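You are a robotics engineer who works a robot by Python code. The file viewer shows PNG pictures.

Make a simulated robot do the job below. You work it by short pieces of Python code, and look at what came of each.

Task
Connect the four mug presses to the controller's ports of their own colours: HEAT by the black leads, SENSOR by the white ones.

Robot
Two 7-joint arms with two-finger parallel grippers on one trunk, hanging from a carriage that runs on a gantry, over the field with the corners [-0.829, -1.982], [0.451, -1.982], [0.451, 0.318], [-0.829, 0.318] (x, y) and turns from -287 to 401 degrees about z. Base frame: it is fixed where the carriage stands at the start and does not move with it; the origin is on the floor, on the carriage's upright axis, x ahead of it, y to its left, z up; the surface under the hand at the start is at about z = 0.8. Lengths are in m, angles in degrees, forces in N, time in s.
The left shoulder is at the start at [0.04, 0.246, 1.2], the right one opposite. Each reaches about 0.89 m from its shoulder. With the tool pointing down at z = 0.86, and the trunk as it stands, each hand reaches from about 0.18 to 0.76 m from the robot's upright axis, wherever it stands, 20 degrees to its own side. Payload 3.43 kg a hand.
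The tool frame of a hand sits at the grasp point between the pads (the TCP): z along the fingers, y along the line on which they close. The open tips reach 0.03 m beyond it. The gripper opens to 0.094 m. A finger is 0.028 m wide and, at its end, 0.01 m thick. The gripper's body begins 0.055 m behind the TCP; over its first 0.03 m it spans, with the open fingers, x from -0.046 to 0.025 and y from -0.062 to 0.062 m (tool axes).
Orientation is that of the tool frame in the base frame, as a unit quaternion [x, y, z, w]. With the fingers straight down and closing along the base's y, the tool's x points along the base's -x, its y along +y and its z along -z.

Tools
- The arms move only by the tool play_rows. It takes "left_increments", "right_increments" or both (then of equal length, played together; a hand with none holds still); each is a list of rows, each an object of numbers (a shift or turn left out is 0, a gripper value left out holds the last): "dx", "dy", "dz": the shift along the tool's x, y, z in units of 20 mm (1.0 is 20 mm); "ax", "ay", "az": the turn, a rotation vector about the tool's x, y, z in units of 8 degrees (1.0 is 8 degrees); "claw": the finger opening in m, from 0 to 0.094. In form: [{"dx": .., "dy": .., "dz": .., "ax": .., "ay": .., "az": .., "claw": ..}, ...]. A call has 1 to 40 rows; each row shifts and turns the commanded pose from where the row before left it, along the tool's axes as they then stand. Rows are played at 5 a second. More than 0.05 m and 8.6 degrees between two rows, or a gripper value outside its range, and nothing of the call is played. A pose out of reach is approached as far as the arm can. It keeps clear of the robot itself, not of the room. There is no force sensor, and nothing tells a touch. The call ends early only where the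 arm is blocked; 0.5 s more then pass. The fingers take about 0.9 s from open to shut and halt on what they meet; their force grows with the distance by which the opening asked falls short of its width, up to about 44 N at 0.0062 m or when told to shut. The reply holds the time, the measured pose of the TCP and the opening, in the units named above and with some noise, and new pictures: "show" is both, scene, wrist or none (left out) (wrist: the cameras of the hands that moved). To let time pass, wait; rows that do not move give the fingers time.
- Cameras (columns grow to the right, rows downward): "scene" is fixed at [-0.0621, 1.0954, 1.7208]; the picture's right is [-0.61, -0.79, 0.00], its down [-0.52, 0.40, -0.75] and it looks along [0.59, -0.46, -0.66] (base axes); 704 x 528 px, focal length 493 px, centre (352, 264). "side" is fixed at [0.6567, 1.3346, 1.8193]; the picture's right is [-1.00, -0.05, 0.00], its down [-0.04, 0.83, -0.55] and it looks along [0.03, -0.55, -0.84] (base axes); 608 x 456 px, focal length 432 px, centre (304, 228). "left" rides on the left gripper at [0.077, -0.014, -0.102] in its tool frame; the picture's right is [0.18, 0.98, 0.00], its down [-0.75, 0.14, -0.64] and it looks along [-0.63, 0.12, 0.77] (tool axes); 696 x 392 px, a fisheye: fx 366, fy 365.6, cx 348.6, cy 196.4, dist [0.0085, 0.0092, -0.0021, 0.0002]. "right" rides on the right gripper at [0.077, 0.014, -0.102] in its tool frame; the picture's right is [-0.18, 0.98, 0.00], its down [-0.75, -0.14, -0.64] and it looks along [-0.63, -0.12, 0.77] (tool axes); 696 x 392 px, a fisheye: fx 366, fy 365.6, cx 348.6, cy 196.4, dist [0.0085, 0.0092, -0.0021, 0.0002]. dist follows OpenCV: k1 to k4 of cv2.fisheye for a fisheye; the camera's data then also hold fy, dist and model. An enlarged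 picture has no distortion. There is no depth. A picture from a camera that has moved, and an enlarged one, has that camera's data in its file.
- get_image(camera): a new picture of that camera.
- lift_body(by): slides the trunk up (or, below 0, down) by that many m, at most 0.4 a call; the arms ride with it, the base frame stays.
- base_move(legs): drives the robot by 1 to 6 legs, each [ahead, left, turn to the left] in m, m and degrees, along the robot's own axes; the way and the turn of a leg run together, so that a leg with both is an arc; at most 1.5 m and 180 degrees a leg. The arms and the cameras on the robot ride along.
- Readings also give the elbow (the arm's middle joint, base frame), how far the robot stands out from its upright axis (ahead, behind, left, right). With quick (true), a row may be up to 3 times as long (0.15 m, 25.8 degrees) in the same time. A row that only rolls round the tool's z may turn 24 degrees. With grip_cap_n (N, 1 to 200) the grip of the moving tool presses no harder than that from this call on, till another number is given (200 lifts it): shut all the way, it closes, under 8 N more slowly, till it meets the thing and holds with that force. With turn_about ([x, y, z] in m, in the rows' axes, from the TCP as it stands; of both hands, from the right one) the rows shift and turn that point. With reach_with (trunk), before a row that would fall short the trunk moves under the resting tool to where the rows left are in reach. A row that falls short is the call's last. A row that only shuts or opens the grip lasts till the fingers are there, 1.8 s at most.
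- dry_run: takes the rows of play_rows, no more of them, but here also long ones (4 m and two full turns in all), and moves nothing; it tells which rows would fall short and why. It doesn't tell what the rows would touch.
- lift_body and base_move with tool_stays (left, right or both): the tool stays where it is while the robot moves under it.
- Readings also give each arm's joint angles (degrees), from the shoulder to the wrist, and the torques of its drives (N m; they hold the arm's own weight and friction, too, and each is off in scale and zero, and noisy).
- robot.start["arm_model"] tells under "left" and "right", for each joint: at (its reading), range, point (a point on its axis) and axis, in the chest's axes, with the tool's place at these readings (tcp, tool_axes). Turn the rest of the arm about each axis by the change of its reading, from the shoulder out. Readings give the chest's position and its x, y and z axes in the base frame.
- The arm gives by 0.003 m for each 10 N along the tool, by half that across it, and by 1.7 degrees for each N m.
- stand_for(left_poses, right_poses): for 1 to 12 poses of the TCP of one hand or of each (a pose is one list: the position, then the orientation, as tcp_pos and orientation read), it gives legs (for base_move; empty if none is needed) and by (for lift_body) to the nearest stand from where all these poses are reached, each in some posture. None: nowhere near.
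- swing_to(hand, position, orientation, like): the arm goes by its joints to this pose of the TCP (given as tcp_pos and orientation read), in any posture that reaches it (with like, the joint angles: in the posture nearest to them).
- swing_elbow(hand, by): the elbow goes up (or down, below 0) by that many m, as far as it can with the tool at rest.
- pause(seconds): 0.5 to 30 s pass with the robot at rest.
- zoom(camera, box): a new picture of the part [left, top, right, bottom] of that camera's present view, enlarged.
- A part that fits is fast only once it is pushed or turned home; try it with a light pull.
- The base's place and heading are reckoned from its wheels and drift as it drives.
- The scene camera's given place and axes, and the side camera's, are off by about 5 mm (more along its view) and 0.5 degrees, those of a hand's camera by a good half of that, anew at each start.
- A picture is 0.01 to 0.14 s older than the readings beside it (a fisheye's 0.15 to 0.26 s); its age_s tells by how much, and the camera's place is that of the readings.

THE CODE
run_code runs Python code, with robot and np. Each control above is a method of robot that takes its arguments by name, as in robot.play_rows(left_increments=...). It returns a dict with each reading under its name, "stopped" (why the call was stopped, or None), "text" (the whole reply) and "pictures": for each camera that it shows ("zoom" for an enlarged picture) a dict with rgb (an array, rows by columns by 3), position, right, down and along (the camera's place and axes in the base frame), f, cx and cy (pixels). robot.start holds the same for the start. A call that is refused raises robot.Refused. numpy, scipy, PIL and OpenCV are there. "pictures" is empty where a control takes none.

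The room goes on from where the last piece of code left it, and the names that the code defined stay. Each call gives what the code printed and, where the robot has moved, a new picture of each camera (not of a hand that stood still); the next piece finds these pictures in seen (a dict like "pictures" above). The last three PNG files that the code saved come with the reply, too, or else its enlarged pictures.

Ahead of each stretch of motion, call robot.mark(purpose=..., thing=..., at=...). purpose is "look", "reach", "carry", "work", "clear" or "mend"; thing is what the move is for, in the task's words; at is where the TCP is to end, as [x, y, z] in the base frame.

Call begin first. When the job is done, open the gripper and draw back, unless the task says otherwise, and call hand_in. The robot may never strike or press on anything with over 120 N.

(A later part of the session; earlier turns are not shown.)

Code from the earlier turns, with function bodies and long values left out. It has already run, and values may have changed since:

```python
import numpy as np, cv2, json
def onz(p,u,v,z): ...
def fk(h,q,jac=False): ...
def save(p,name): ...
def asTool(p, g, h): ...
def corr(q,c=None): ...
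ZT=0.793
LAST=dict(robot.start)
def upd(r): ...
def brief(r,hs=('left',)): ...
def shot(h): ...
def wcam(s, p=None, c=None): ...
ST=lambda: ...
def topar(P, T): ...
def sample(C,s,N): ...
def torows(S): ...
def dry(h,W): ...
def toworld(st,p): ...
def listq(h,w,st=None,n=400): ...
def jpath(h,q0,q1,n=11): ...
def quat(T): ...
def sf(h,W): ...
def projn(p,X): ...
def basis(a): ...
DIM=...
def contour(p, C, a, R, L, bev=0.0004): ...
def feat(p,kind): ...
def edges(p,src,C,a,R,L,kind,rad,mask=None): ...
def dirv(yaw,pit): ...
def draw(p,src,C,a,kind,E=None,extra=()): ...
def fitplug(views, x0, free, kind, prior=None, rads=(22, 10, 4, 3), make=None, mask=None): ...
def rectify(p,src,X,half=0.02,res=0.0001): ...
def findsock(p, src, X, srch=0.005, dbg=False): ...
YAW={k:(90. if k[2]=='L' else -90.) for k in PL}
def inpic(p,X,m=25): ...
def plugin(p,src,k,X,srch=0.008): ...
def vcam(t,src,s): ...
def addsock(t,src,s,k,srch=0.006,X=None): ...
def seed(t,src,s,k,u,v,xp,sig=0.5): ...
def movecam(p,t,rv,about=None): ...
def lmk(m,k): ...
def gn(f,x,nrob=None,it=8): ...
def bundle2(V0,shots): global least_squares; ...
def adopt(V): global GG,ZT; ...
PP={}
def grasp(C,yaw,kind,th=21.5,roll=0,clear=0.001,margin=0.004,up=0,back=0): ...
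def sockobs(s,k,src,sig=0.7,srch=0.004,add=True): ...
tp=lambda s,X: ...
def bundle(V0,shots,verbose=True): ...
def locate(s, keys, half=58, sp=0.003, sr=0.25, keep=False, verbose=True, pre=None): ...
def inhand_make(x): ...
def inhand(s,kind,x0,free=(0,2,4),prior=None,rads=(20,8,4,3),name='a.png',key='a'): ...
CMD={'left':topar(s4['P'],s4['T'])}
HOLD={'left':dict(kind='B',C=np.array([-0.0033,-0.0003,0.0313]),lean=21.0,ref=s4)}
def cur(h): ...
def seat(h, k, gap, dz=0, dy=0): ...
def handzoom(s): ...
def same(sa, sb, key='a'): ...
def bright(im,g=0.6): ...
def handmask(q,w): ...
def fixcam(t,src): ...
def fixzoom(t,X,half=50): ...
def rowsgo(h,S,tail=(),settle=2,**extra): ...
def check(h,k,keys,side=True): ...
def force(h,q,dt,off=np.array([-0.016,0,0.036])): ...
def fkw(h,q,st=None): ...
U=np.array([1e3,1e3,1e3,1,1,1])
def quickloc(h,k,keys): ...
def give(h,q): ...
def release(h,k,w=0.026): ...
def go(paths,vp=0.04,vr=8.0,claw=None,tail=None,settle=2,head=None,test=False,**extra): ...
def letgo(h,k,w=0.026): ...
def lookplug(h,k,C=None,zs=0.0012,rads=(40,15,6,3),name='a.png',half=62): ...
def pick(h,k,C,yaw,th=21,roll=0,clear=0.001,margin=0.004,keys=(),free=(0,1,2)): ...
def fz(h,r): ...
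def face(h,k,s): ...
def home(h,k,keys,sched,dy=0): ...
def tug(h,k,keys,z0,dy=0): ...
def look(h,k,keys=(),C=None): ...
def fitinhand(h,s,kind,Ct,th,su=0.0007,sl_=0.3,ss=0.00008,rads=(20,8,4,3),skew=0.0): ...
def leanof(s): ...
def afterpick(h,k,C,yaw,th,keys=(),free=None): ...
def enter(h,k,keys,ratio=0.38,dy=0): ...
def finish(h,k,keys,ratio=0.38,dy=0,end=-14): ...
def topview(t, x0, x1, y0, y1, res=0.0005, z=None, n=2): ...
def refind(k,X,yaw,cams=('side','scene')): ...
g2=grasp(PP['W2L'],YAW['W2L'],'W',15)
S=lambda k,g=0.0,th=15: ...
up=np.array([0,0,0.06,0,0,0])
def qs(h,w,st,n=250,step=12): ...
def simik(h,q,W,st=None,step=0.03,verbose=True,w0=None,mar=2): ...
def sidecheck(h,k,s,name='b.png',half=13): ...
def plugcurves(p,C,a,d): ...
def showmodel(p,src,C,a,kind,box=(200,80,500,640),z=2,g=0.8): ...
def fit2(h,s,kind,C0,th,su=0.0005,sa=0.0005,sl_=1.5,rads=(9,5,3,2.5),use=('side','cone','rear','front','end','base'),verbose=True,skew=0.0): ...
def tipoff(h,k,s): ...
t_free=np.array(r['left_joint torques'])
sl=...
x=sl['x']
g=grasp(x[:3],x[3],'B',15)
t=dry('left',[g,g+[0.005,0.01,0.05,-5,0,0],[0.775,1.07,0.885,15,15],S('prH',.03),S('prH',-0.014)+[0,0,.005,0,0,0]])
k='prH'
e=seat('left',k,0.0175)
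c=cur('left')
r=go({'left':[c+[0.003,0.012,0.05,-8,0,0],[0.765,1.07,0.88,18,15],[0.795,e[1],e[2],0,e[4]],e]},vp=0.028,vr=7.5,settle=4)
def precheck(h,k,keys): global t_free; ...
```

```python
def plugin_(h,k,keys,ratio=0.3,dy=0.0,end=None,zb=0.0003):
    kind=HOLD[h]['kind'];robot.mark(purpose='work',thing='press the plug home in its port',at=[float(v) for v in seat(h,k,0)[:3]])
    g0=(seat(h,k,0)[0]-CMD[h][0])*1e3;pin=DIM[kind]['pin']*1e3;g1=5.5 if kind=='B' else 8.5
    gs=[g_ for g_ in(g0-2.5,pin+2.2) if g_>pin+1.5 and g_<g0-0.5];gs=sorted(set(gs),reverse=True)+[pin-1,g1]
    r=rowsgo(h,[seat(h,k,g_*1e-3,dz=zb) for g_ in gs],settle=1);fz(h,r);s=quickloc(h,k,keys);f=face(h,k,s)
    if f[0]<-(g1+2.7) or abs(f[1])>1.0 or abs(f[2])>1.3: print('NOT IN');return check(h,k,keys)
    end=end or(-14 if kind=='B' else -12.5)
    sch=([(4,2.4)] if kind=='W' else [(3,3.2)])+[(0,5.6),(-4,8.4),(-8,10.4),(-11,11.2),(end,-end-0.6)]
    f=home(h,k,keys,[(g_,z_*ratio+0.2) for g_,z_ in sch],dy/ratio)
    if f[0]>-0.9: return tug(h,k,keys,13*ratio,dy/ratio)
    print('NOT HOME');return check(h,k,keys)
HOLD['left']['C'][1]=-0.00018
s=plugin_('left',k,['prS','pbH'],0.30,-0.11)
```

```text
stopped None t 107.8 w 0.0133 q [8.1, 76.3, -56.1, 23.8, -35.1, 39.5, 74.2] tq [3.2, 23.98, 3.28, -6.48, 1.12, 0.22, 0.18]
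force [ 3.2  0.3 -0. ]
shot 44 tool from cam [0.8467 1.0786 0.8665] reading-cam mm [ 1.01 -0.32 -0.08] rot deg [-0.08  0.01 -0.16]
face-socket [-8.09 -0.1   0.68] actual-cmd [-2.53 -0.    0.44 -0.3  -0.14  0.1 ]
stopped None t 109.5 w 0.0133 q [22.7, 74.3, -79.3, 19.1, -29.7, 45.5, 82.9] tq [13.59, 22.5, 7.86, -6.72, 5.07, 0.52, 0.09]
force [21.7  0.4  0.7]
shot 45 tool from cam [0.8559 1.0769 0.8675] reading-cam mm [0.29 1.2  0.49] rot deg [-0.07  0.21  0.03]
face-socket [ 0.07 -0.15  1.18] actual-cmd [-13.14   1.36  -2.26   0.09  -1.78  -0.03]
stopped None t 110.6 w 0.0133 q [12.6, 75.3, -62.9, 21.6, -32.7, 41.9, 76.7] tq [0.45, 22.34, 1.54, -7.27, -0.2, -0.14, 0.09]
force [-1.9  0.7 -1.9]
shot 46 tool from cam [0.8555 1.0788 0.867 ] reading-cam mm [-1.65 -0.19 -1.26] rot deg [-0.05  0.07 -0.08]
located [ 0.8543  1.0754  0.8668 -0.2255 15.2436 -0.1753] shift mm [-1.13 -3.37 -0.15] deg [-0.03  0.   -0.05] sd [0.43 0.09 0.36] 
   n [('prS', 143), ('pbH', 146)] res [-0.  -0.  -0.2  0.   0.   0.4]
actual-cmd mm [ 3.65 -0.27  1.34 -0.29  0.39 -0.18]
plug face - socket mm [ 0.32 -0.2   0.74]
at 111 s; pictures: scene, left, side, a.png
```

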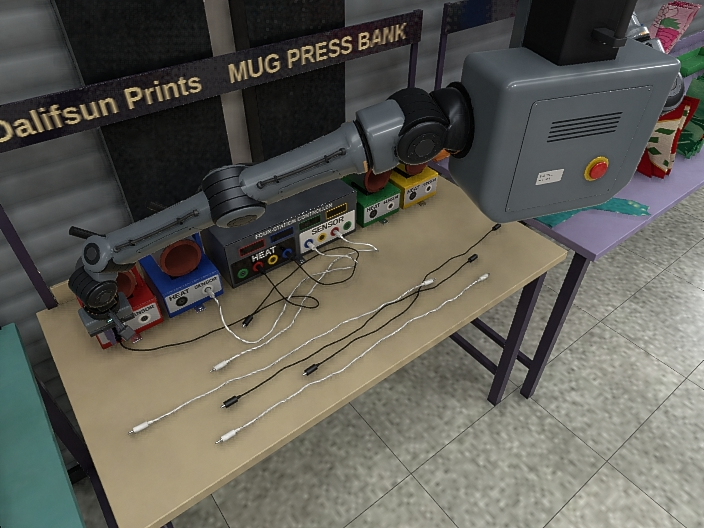

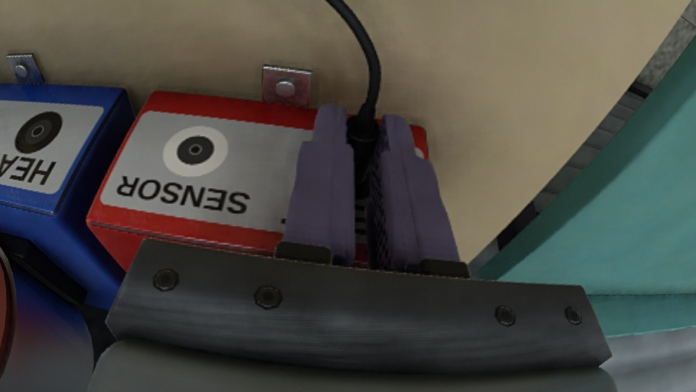

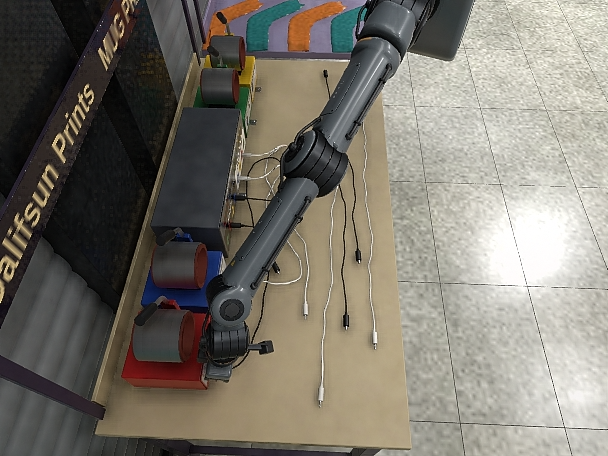

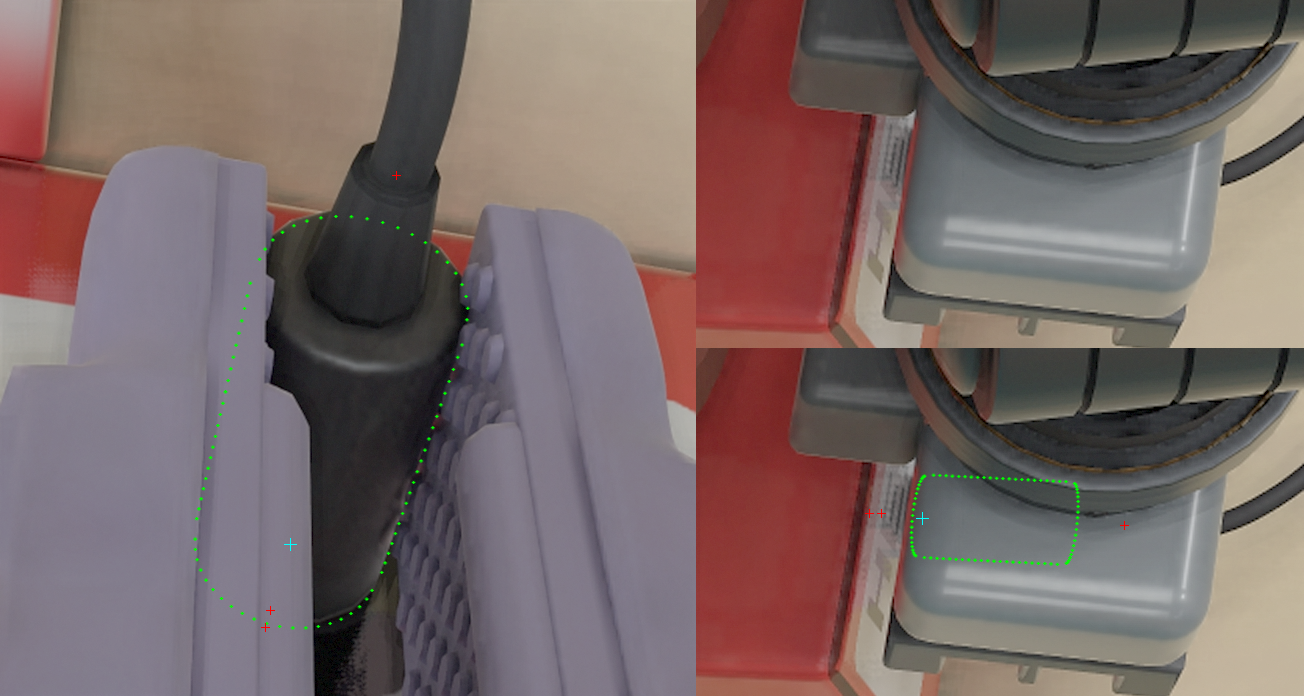

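```python
save(np.vstack([topview(t,0.62,0.88,0.60,1.04,0.0004) for t in('side','scene')]),'a.png')
```

```text
at 111 s; pictures: a.png
```

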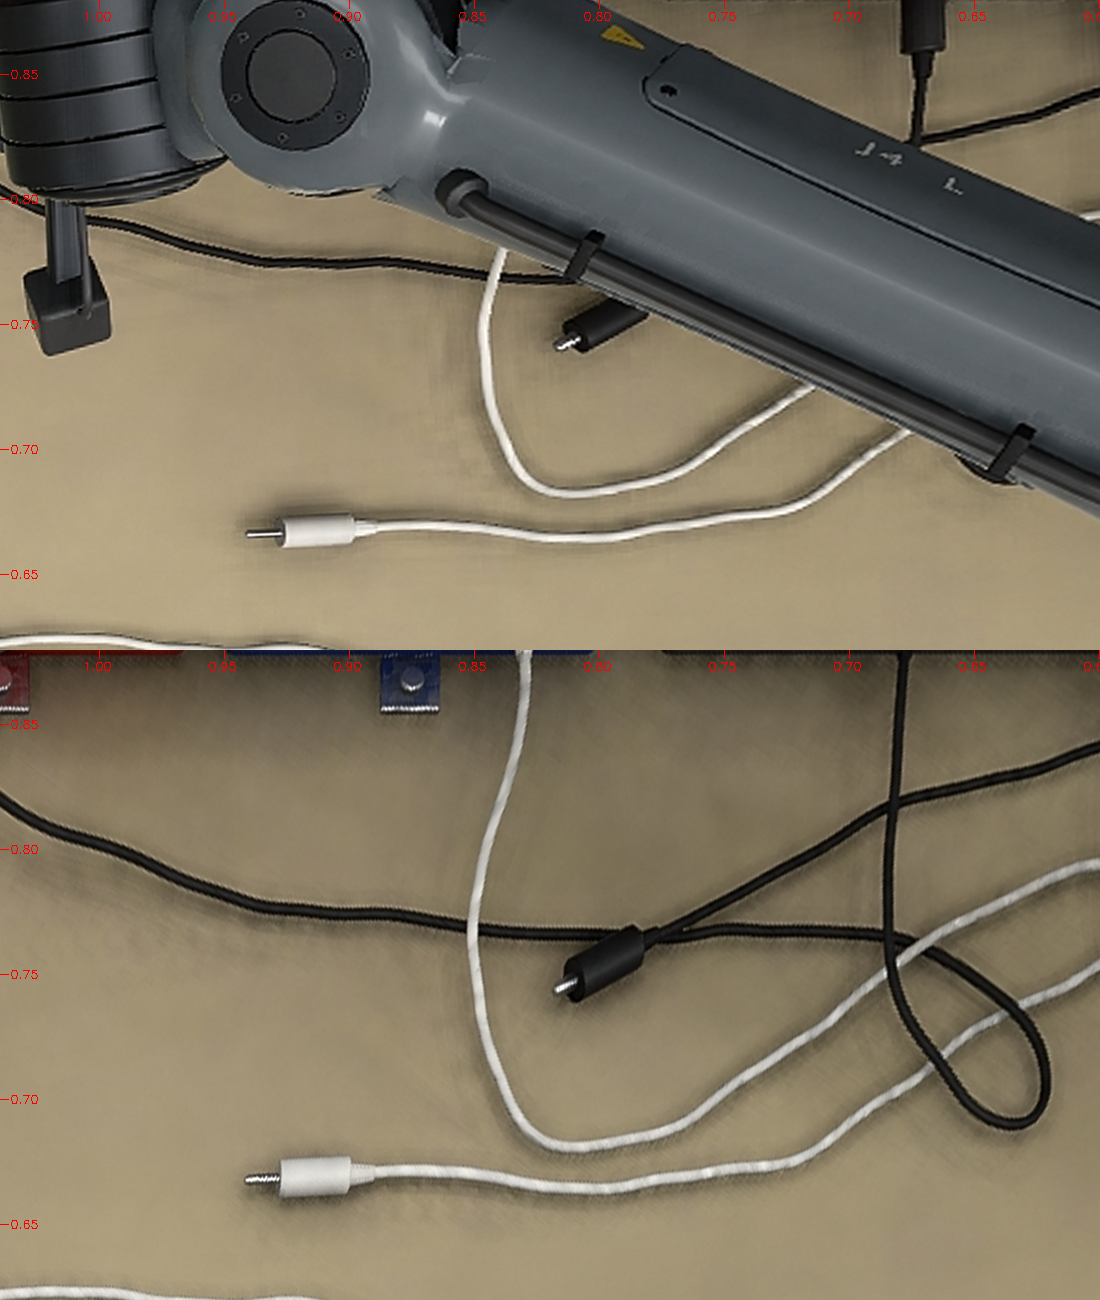

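```python
st=ST();g1=grasp(PP['B1L'],YAW['B1L'],'B',15,clear=0.003)
for w in [g1,g1+[0,0,0.04,0,0,0]]:
    print(np.round(w,3))
    for sw,q in qs('left',w,st,400,8):print('   %d'%sw,np.round(q))
w0=np.array([0.825,1.05,0.915,5,15,0])
seqB=[[0.78,0.92,0.925,65,15],g1+[0,0,0.07,-8,0,0],g1,g1+[0,0,0.07,-5,0,0],[0.75,0.9,0.91,30,15],S('pbH',.04),S('pbH',-0.014),S('pbH',.03)+up,g2+up,g2,g2+up,S('prS',.07)+up/2,S('prS',-0.014)]
for sw,q in qs('left',w0,st,400,12):
    o,er=simik('left',q,seqB,st,step=0.04,verbose=False,w0=w0)
    print('sw %d'%sw,np.round(q),'elbow z %.3f'%toworld(st,fk('left',q,True)[3][3])[2],'short at',[(i,int(e*1e3)) for i,e in enumerate(er) if e>0.002],np.round(o[2]))
```

```text
[  0.758   0.791   0.837 119.498  15.      0.   ]
   -1 [   3.    1.   74.   96.  -83. -107.  147.]
   7 [  -5.    1.   65.  101.  -59. -101.  133.]
   13 [-11.   1.  58. 104. -35. -99. 117.]
   21 [-17.   5.  45. 105.   4. -98.  93.]
   24 [-19.   7.  40. 105.  19. -98.  83.]
   32 [ -20.   16.   28.  101.   58. -101.   57.]
   42 [ -21.   24.   19.   96.   83. -107.   43.]
   95 [ -35.   57.   19.   96.  -84.  -40. -138.]
   101 [ -37.   62.   16.   97.  -79.  -36. -135.]
   112 [ -41.   70.   11.   99.  -72.  -30. -131.]
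[  0.758   0.791   0.877 119.498  15.      0.   ]
   -8 [   8.   -2.   78.  105.  -73. -112.  132.]
   -1 [   1.   -2.   71.  107.  -58. -108.  124.]
   7 [  -7.   -0.   61.  110.  -35. -105.  112.]
   14 [ -13.    2.   53.  111.  -14. -104.  101.]
   19 [ -17.    5.   47.  111.    2. -104.   92.]
   26 [ -20.    9.   40.  110.   22. -104.   81.]
   34 [ -23.   16.   32.  109.   44. -106.   69.]
   42 [ -25.   23.   24.  106.   64. -110.   59.]
   48 [ -26.   29.   20.  105.   75. -113.   54.]
   109 [ -48.   69.   24.  104.  -80.  -29. -128.]
   117 [ -57.   75.   26.  105.  -73.  -25. -125.]
sw -23 [ 19.  37.  82.  57.  39. -88. -99.] elbow z 1.104 short at [] [ -21.   19.   24.   99.   69. -103.   51.]
sw -3 [ 10.  38.  94.  56. -44. -87. -25.] elbow z 1.096 short at [] [-17.   5.  45. 105.   4. -98.  92.]
sw 3 [  6.  41.  94.  51. -56. -84. -12.] elbow z 1.107 short at [] [-15.   3.  51. 105. -15. -98. 104.]
sw 15 [  1.  45.  91.  46. -66. -77.   0.] elbow z 1.122 short at [] [-10.   1.  58. 103. -37. -99. 119.]
sw 30 [ -5.  49.  85.  42. -72. -67.  11.] elbow z 1.140 short at [] [  -5.    1.   65.  101.  -60. -101.  133.]
sw 37 [ -8.  50.  81.  41. -73. -62.  15.] elbow z 1.148 short at [] [  -5.    1.   65.  101.  -59. -101.  133.]
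sw 53 [-14.  54.  73.  39. -75. -50.  23.] elbow z 1.166 short at [(1, 63), (2, 21)] [   2.    1.   72.   97.  -78. -105.  144.]
sw 66 [-20.  56.  66.  39. -75. -39.  29.] elbow z 1.181 short at [(1, 63), (2, 21)] [   2.    1.   72.   97.  -78. -105.  144.]
sw 82 [-28.  60.  56.  41. -73. -23.  38.] elbow z 1.203 short at [(1, 63), (2, 21)] [   2.    1.   72.   97.  -78. -105.  144.]
sw 95 [-36.  64.  49.  44. -69. -11.  46.] elbow z 1.224 short at [(1, 63), (2, 21)] [   2.    1.   72.   97.  -78. -105.  144.]
sw 101 [-41.  66.  46.  45. -67.  -5.  50.] elbow z 1.235 short at [(1, 63), (2, 21)] [   2.    1.   72.   97.  -78. -105.  144.]
sw 109 [-48.  68.  43.  48. -63.   2.  56.] elbow z 1.250 short at [(1, 63), (2, 21)] [   2.    1.   72.   97.  -78. -105.  144.]
at 111 s; pictures: none, as the robot has not moved
```

```python
letgo('left','prH',0.026)
c=cur('left')
r=go({'left':[c+[-0.015,0,0.035,0,0,0],w0]},vp=0.035,settle=0)
robot.mark(purpose='reach',thing='left plug of the black lead for blue HEAT',at=[float(v) for v in g1[:3]])
r=upd(robot.swing_elbow(hand='left',by=-(LAST['left_elbow'][2]-1.10)));brief(r)
print(dry('left',seqB))
```

```text
released None 0.0263
stopped: None | t 113.5 | base [0.3858, 0.3113, -20.1] chest z 1.3361
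left [0.8269, 1.0514, 0.9153] [-0.043, 0.991, 0.007, 0.129] w 0.0263 q [-47.8, 68.4, 43.1, 47.4, -63.1, 2.2, 55.9] elbow [0.5604, 0.8534, 1.2486]
left rows 2 cmd [ 0.825  1.05   0.915  5.    15.     0.   ] reading-cmd [ 1.9  1.4  0.3 -0.  -0.2  0.2] tq [-0.54, 15.94, 6.83, -0.57, 0.31, 0.21, 0.1]
stopped: None | t 115.8 | base [0.3858, 0.3113, -20.1] chest z 1.3375
left [0.8271, 1.0518, 0.9156] [-0.043, 0.991, 0.005, 0.129] w 0.0263 q [6.9, 41.4, 93.9, 51.4, -54.2, -84.8, -14.0] elbow [0.6172, 0.7524, 1.1042]
every row is in reach
at 116 s; pictures: scene, left, side
```

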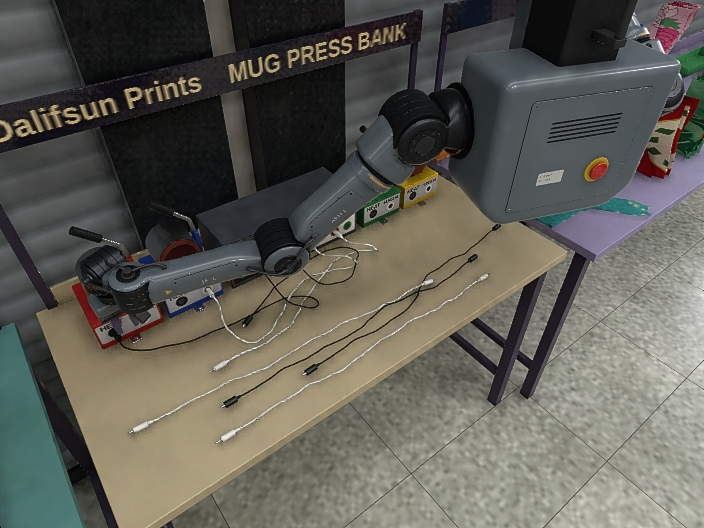

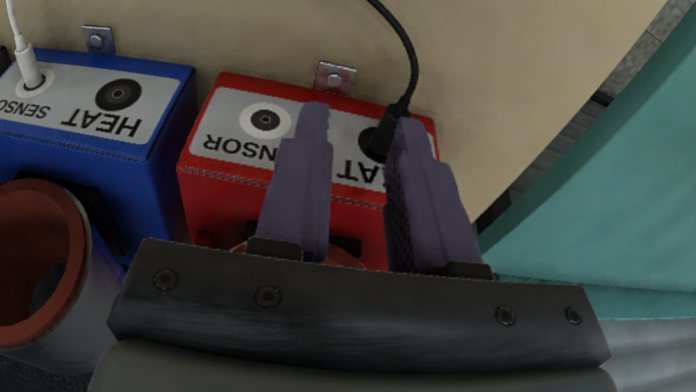

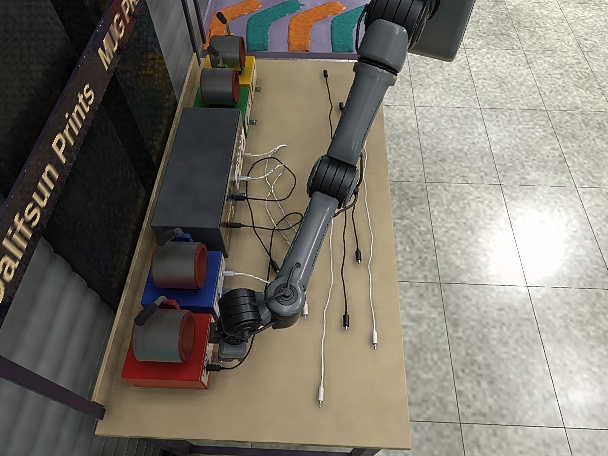

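```python
o=refind('B1L',PP['B1L'],YAW['B1L'],cams=('scene',))
g=grasp(PP['B1L'],YAW['B1L'],'B',15,0,0.003,up=0.026,back=0.002)
r=go({'left':[[0.78,0.92,0.925,62,15],[g[0]+0.003,g[1]+0.012,0.91,g[3]-6,15],g]},vp=0.04,claw={'left':(0.4,0.023)},settle=3)
if r: sl=look('left','B1L',['pbH','prS'])
```

```text
B1L [  0.7515   0.7998   0.8087 119.3976] med 0.19 69 | free dz 0.0 pitch 0.0
stopped: None | t 120.0 | base [0.3858, 0.3113, -20.1] chest z 1.3375
left [0.7586, 0.7905, 0.8634] [0.855, -0.502, -0.114, -0.066] w 0.023 q [-15.0, 2.7, 50.9, 109.3, -8.5, -102.1, 98.0] elbow [0.4556, 0.5882, 1.0053]
left rows 20 cmd [  0.758    0.7883   0.8625 119.3976  15.       0.    ] reading-cmd [ 0.6  2.2  0.9 -0.2  0.1  0.1] tq [1.4, 7.33, 2.71, 8.85, 0.08, -0.05, 0.13]
shot 47 tool from cam [0.7571 0.7916 0.8634] reading-cam mm [ 1.49 -1.09  0.  ] rot deg [ 0.01 -0.18 -0.04]
B1L [  0.7536   0.7989   0.8075 119.2971] vs map mm [ 2.1 -0.9 -1.2] med 0.57 68 | free: dz -1.60 pitch 0.7
located [  0.7567   0.7904   0.863  119.3491  15.2385   0.2445] shift mm [-0.42 -1.19 -0.37] deg [0.02 0.01 0.13] sd [0.39 0.69 0.76] 
   n [('pbH', 141), ('prS', 124)] res [-0.1 -0.1 -0.   0.1  0.1 -0.1]
loc-cmd [-1.33  2.08  0.5  -0.05  0.24  0.24]
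after locating [  0.7521   0.801    0.8082 119.2681] dz mm -0.47 med 0.42 67
at 120 s; pictures: scene, left, side, a.png
```

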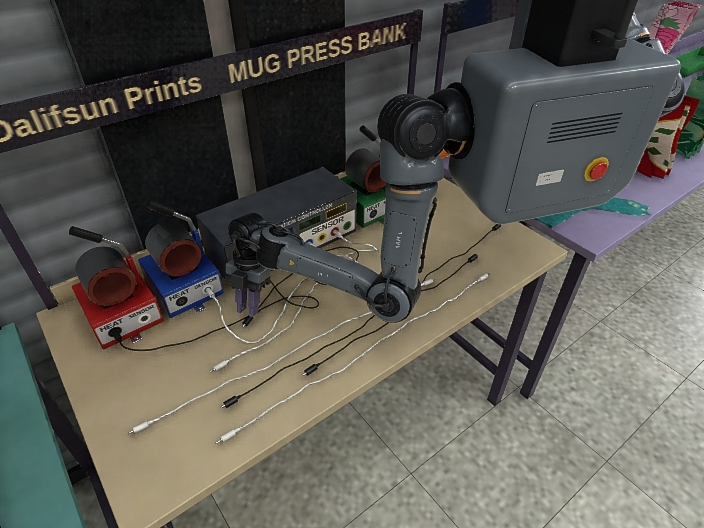

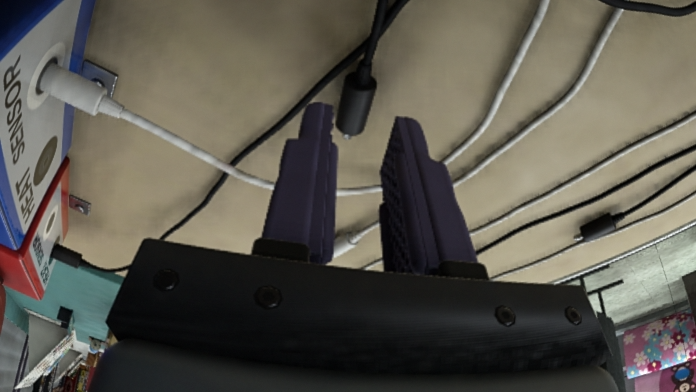

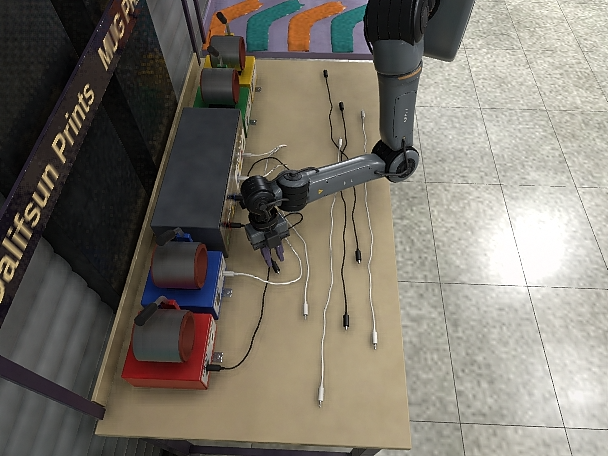

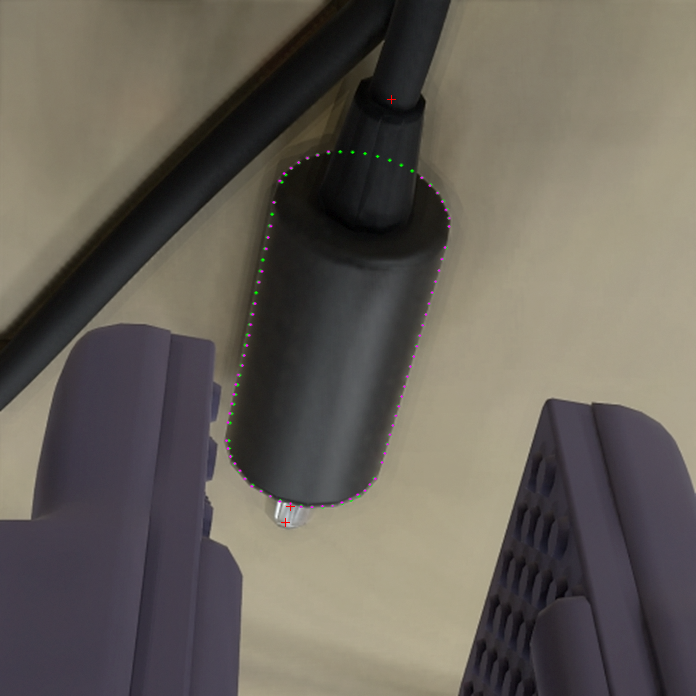

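```python
x=sl['x'];p=wcam(sl,sl['a']);a=dirv(x[3],0);rr=np.array([a[1],-a[0],0])
for u,v in[(365,22),(300,83),(230,148),(165,208),(100,272),(5,375)]:
    X=onz(p,u,v,x[2]-DIM['B']['R']+0.0021)-x[:3];print('along %.1f lateral %.1f'%(X@a*1e3,X@rr*1e3))
```

```text
along -26.7 lateral 2.8
along -20.5 lateral 6.8
along -13.4 lateral 11.4
along -6.4 lateral 15.9
along 1.5 lateral 20.8
along 15.4 lateral 28.5
at 120 s; pictures: none, as the robot has not moved
```

```python
C=x[:3]+[0,0,0.0002];g=grasp(C,x[3],'B',15,0,0.0012,0.004);fw=np.r_[a,0,0,0];c=cur('left');zz=np.array([0,0,1.,0,0,0])
S_=[g+fw*0.008+zz*0.021,g+fw*0.018+zz*0.012,g+fw*0.020+zz*0.004,g+fw*0.019,g+fw*0.012,g+fw*0.005,g]
rows=torows([c]+S_);rows[0]['claw']=0.0195
print(robot.dry_run(left_increments=rows)['text'])
r=upd(robot.play_rows(left_increments=rows+[{'dx':0.0}]*2));CMD['left']=g.copy();brief(r)
s=shot('left');locate(s,['pbH','prS'],half=45);print('loc-cmd',np.round((topar(s['P'],s['T'])-CMD['left'])*U,2));handzoom(s)
save(draw(wcam(s,s['a']),{'rgb':bright(s['a']['rgb'])},C,a,'B'),'a.png')
```

```text
every row is in reach
stopped: None | t 122.1 | base [0.3858, 0.3113, -20.1] chest z 1.3375
left [0.7591, 0.7919, 0.8356] [0.856, -0.501, -0.109, -0.066] w 0.0189 q [-15.7, 3.1, 49.3, 105.3, -7.3, -97.3, 98.9] elbow [0.4578, 0.5919, 1.0099]
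shot 48 tool from cam [0.7589 0.7917 0.8363] reading-cam mm [ 0.24  0.18 -0.65] rot deg [-0.21  0.01  0.  ]
located [  0.7582   0.7919   0.8359 119.345   14.8237  -0.3218] shift mm [-0.62  0.18 -0.32] deg [0.01 0.   0.06] sd [0.31 0.58 0.63] 
   n [('pbH', 146), ('prS', 122)] res [-0.  -0.   0.1  0.   0.  -0.3]
loc-cmd [ 0.66  0.7   1.47  0.08 -0.18 -0.32]
at 122 s; pictures: scene, left, side, a.png
```

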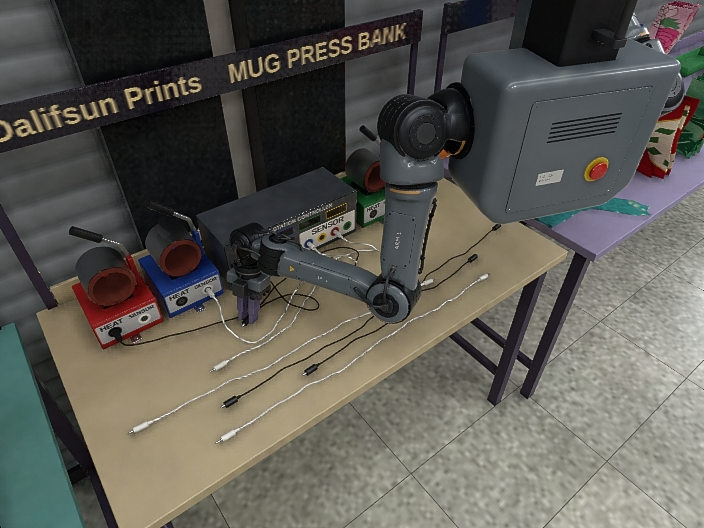

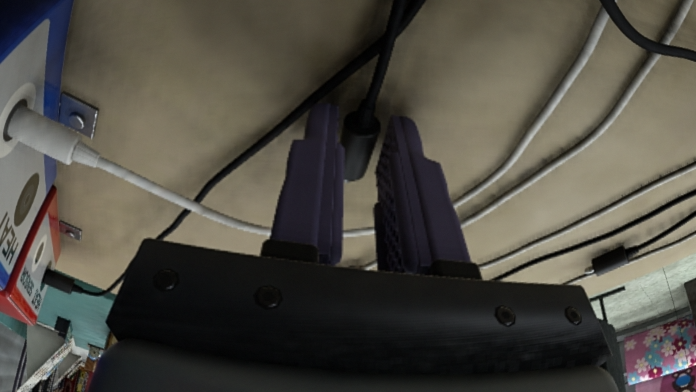

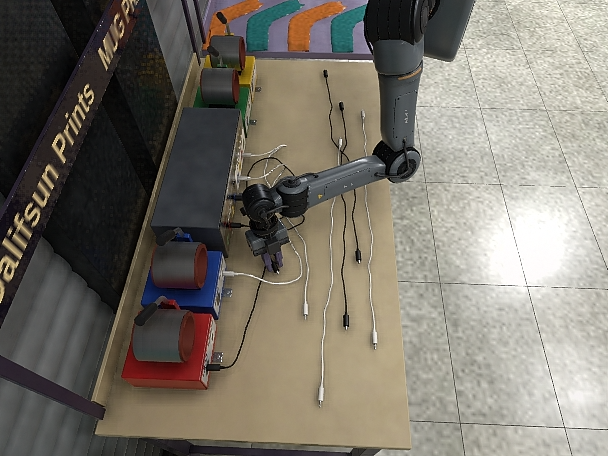

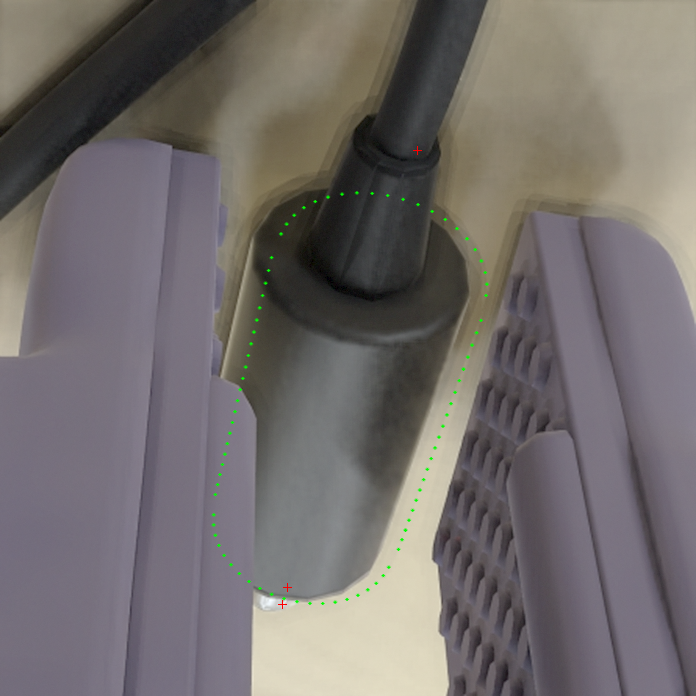

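```python
CMD['left']=topar(s['P'],s['T']);p=wcam(s,s['a']);d=DIM['B'];hm=handmask(corr(asTool(s['a'],s['g'],'left')),s['w']);mk=lambda X_,K:hm((X_-s['P'])@s['T'],K)
x2,Es,m,n=fitplug([(p,s['a'])],[*C,x[3],0,d['R'],d['L']],[0,1,2,3],'B',prior={2:(ZT+d['R'],0.0003)},rads=(24,12,5,3),mask=mk);print(x2,m,n)
w=CMD['left'].copy();w[2]-=0.0011
rows=torows([cur('left'),w])+[{'claw':0.0},{'dx':0.0}];r=upd(robot.play_rows(left_increments=rows));CMD['left']=w;brief(r)
sp=afterpick('left','B1L',x2[:3],x2[3],15,keys=['pbH','prS'])
```

```text
[  0.7535   0.8014   0.8086 119.3752   0.       0.0073   0.0281] 0.7901745947617449 48
stopped: None | t 123.1 | base [0.3858, 0.3113, -20.1] chest z 1.3375
left [0.761, 0.7925, 0.835] [0.857, -0.5, -0.109, -0.069] w 0.0137 q [-15.8, 3.1, 49.2, 105.3, -7.2, -97.0, 99.0] elbow [0.4545, 0.5926, 1.0099]
shot 49 tool from cam [0.76   0.7929 0.8354] reading-cam mm [ 1.04 -0.39 -0.35] rot deg [-0.15  0.04 -0.02]
located [  0.7595   0.7925   0.8354 119.4627  14.9239  -0.6422] shift mm [-0.42 -0.34  0.03] deg [ 0.01 -0.    0.03] sd [0.31 0.59 0.63] 
   n [('pbH', 137), ('prS', 117)] res [-0.  -0.   0.1  0.   0.  -0.3]
loc-cmd [ 1.3   0.66  0.56  0.12  0.1  -0.32]
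expected in hand [-3.4   1.23 28.6 ] lean 14.861344086080333
fit along,side,up,lean,skew [ 0.36 -0.3  -0.24 14.77  0.2 ] sd [0.2  0.05 0.2  0.24 0.11] n [20, 7, 11] med 0.48 C [-3.69 -0.3  28.93]
at 123 s; pictures: scene, left, side, a.png
```

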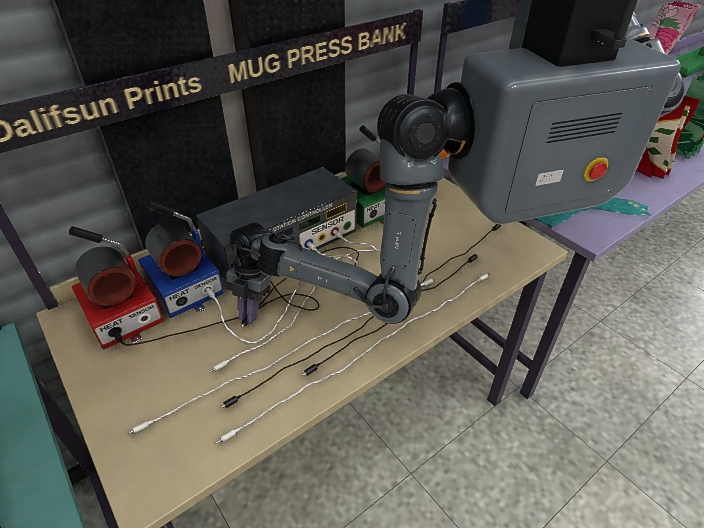

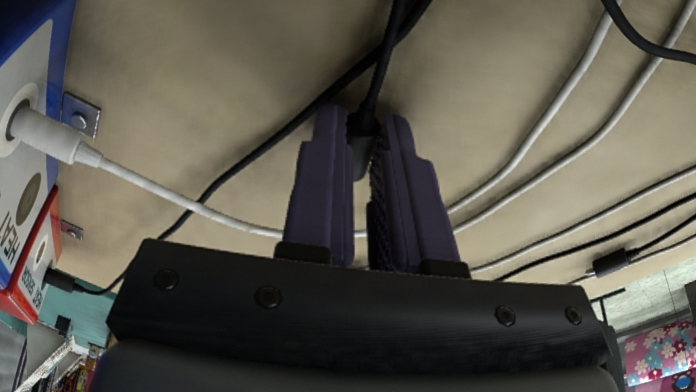

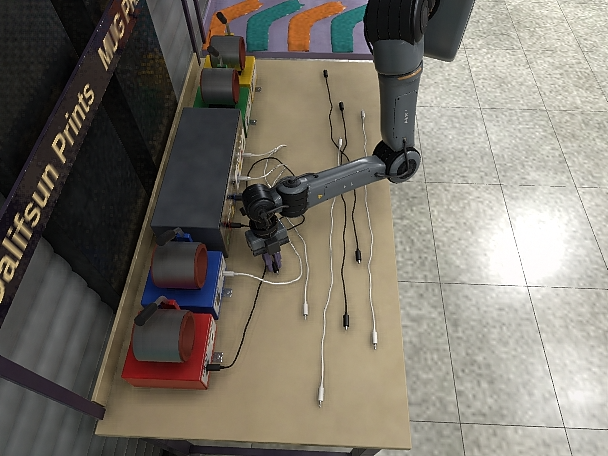

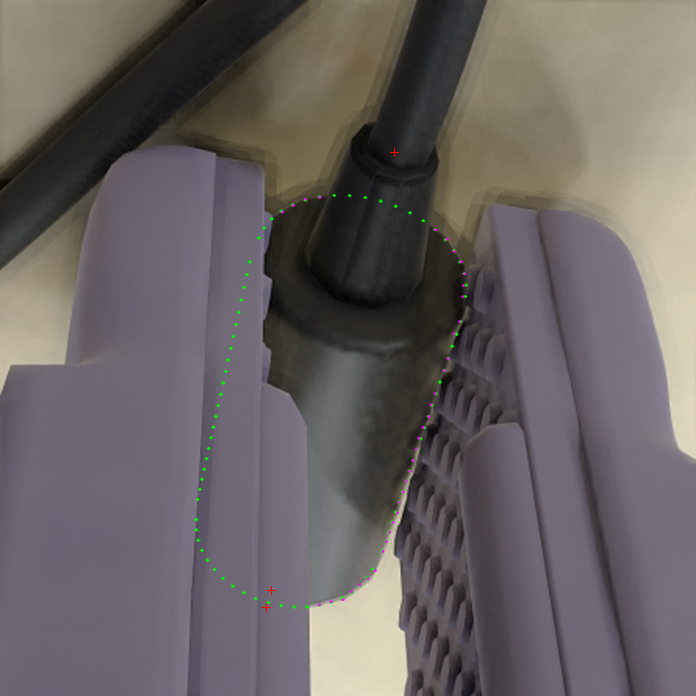

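```python
k='pbH';e=seat('left',k,0.0175)
robot.mark(purpose='carry',thing='black lead plug to the blue press\'s HEAT port',at=[float(v) for v in e[:3]])
c=cur('left')
r=go({'left':[c+[-0.002,0.006,0.075,-12,0,0],[0.755,0.885,0.905,45,15,0],[0.77,e[1],e[2]+0.012,5,e[4]],[0.80,e[1],e[2],0,e[4]],e]},vp=0.028,vr=8,settle=4)
if r: s=precheck('left',k,['prS','prH','cgH'])
```

```text
stopped: None | t 127.8 | base [0.3858, 0.3113, -20.1] chest z 1.3378
left [0.8387, 0.9118, 0.8659] [-0.001, 0.992, -0.001, 0.127] w 0.0137 q [14.9, 16.2, 91.5, 79.8, -54.2, -91.9, -17.7] elbow [0.6288, 0.6187, 1.0318]
left rows 23 cmd [ 0.8371  0.911   0.8681  0.0686 14.7731  0.    ] reading-cmd [ 1.6  0.8 -2.2  0.  -0.2 -0.1] tq [3.92, 13.33, -2.11, 8.42, -0.12, 0.21, 0.11]
shot 50 tool from cam [0.8394 0.9096 0.8656] reading-cam mm [-0.69  2.25  0.3 ] rot deg [-0.02 -0.    0.04]
located [ 0.8377  0.9083  0.8662  0.0519 14.5852 -0.1836] shift mm [-1.64 -1.21  0.58] deg [-0.08  0.   -0.01] sd [0.14 0.28 0.2 ] 
   n [('prS', 144), ('prH', 92), ('cgH', 130)] res [ 0.   0.1 -0.8  0.2 -0.2  0.  -0.1 -0.  -0.6]
loc-cmd [ 0.63 -2.63 -1.88 -0.02 -0.19 -0.18]
along,side,up,lean,skew [-0.08 -0.23  0.02 15.33  0.35] sd [0.24 0.06 0.23 0.2  0.12] n [0, 6, 3, 13, 6, 5, 7, 13, 11] med 0.45 tip side -0.09 up -0.21
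along,side,up,lean,skew [-0.2  -0.24  0.27 14.57  0.47] sd [0.23 0.06 0.22 0.25 0.13] n [0, 8, 3, 13, 8, 6, 7, 5, 13] med 0.37 tip side -0.04 up 0.36
tip [-7.46 -2.73 -1.99] give [ 0.4423 -0.069   0.1896]
side px per mm: x [-6.54 -0.26] y [-0.99  6.09] z [-1.1  -2.69] socket at [233.5 223. ] tip at [287.  213.7]
at 128 s; pictures: scene, left, side, a.png, b.png
```

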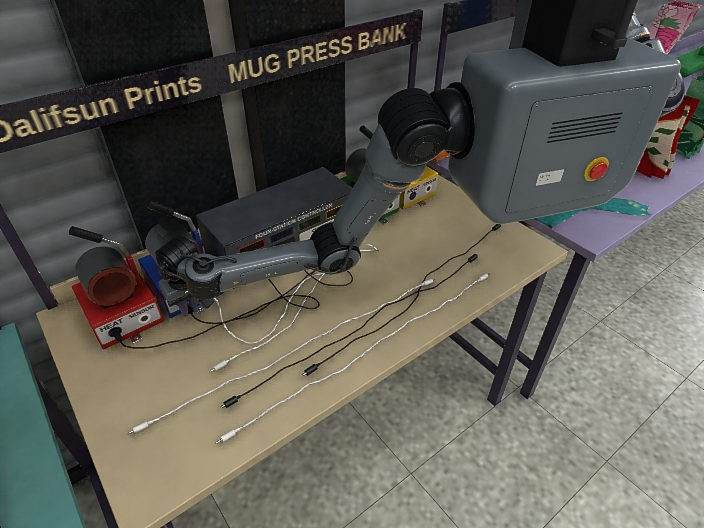

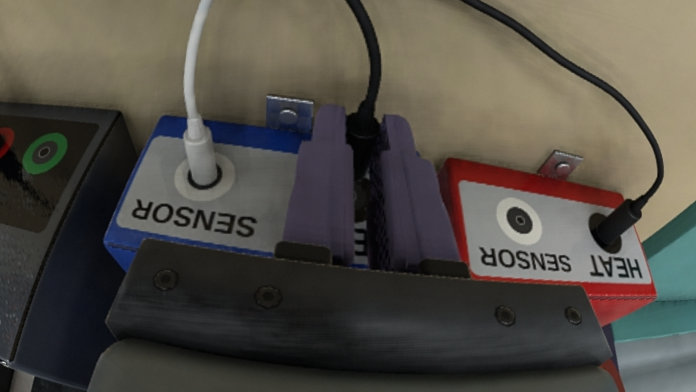

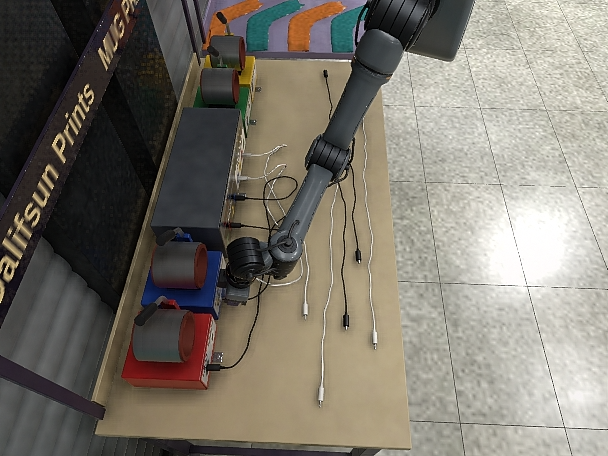

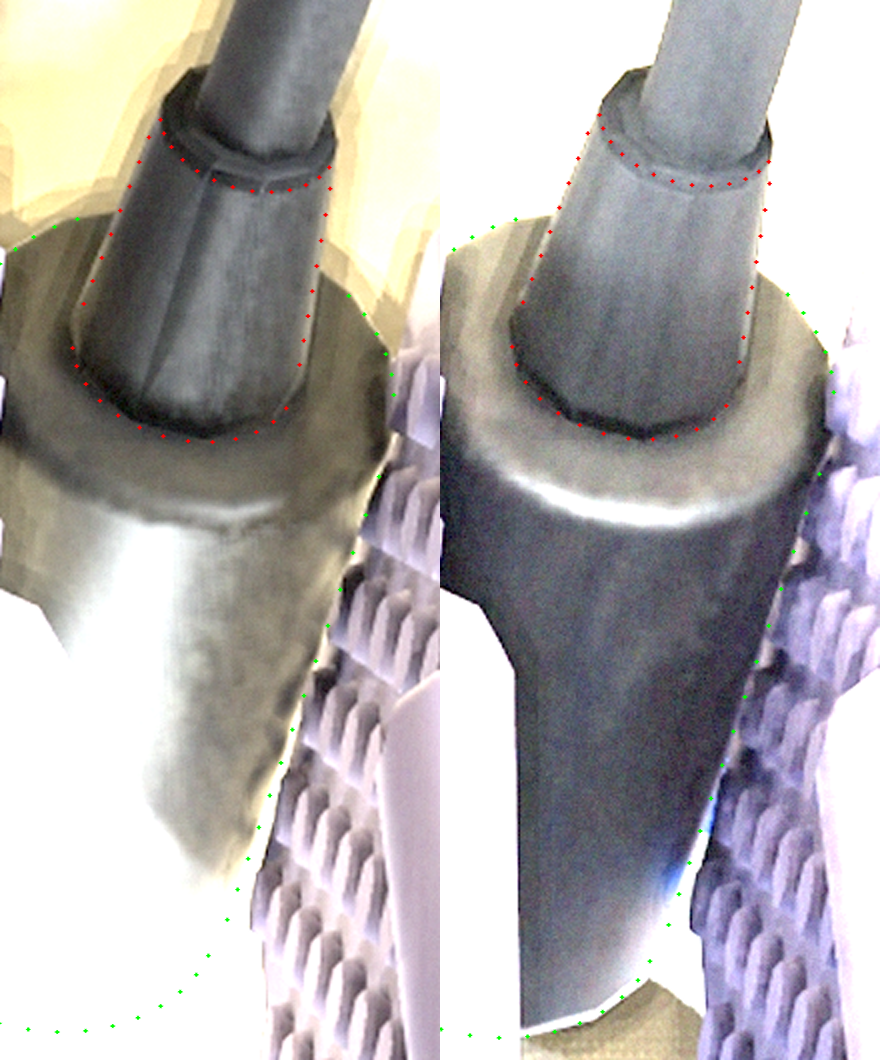

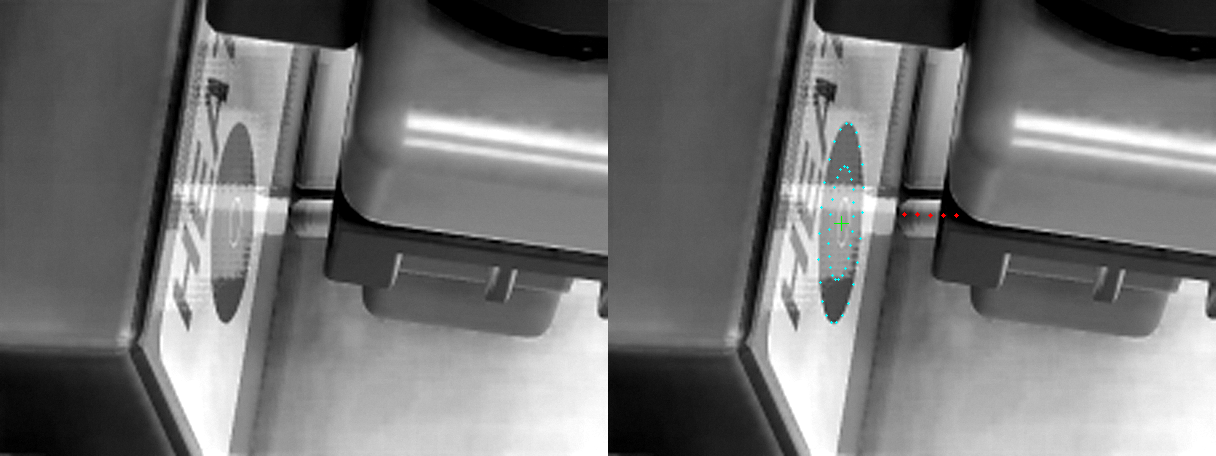

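```python
def closein(h,k,keys,side=True):
    global t_free
    e=seat(h,k,DIM[HOLD[h]['kind']]['pin']+0.0025,dz=0.0002);c=cur(h);m=e.copy();m[0]=(c[0]+e[0])/2
    r=rowsgo(h,[m,e],settle=3);t_free=np.array(r[h+'_joint torques']);s=shot(h);locate(s,keys,half=45,verbose=False)
    print('loc-cmd',np.round((topar(s['P'],s['T'])-CMD[h])*U,2),'tip',np.round(tipoff(h,k,s),2));CMD[h]=topar(s['P'],s['T'])
    if side:sidecheck(h,k,s,'b.png',15)
    return s
HOLD['left']['C'][1]=-0.00008
s=closein('left',k,['prS','prH','cgH'])
```

```text
stopped None t 128.9 w 0.0137 q [14.6, 16.7, 90.5, 79.2, -53.6, -91.1, -17.4] tq [4.4, 13.76, -1.88, 8.53, -0.19, 0.16, 0.12]
shot 51 tool from cam [0.8433 0.9128 0.8685] reading-cam mm [ 0.84 -0.65 -1.94] rot deg [ 0.    0.25 -0.16]
loc-cmd [ 0.75 -0.12 -0.51  0.    0.18  0.2 ] tip [-1.67 -0.03 -0.2 ]
side px per mm: x [-6.54 -0.26] y [-0.99  6.09] z [-1.1  -2.69] socket at [233.5 223. ] tip at [244.6 223.8]
at 129 s; pictures: scene, left, side, b.png
```

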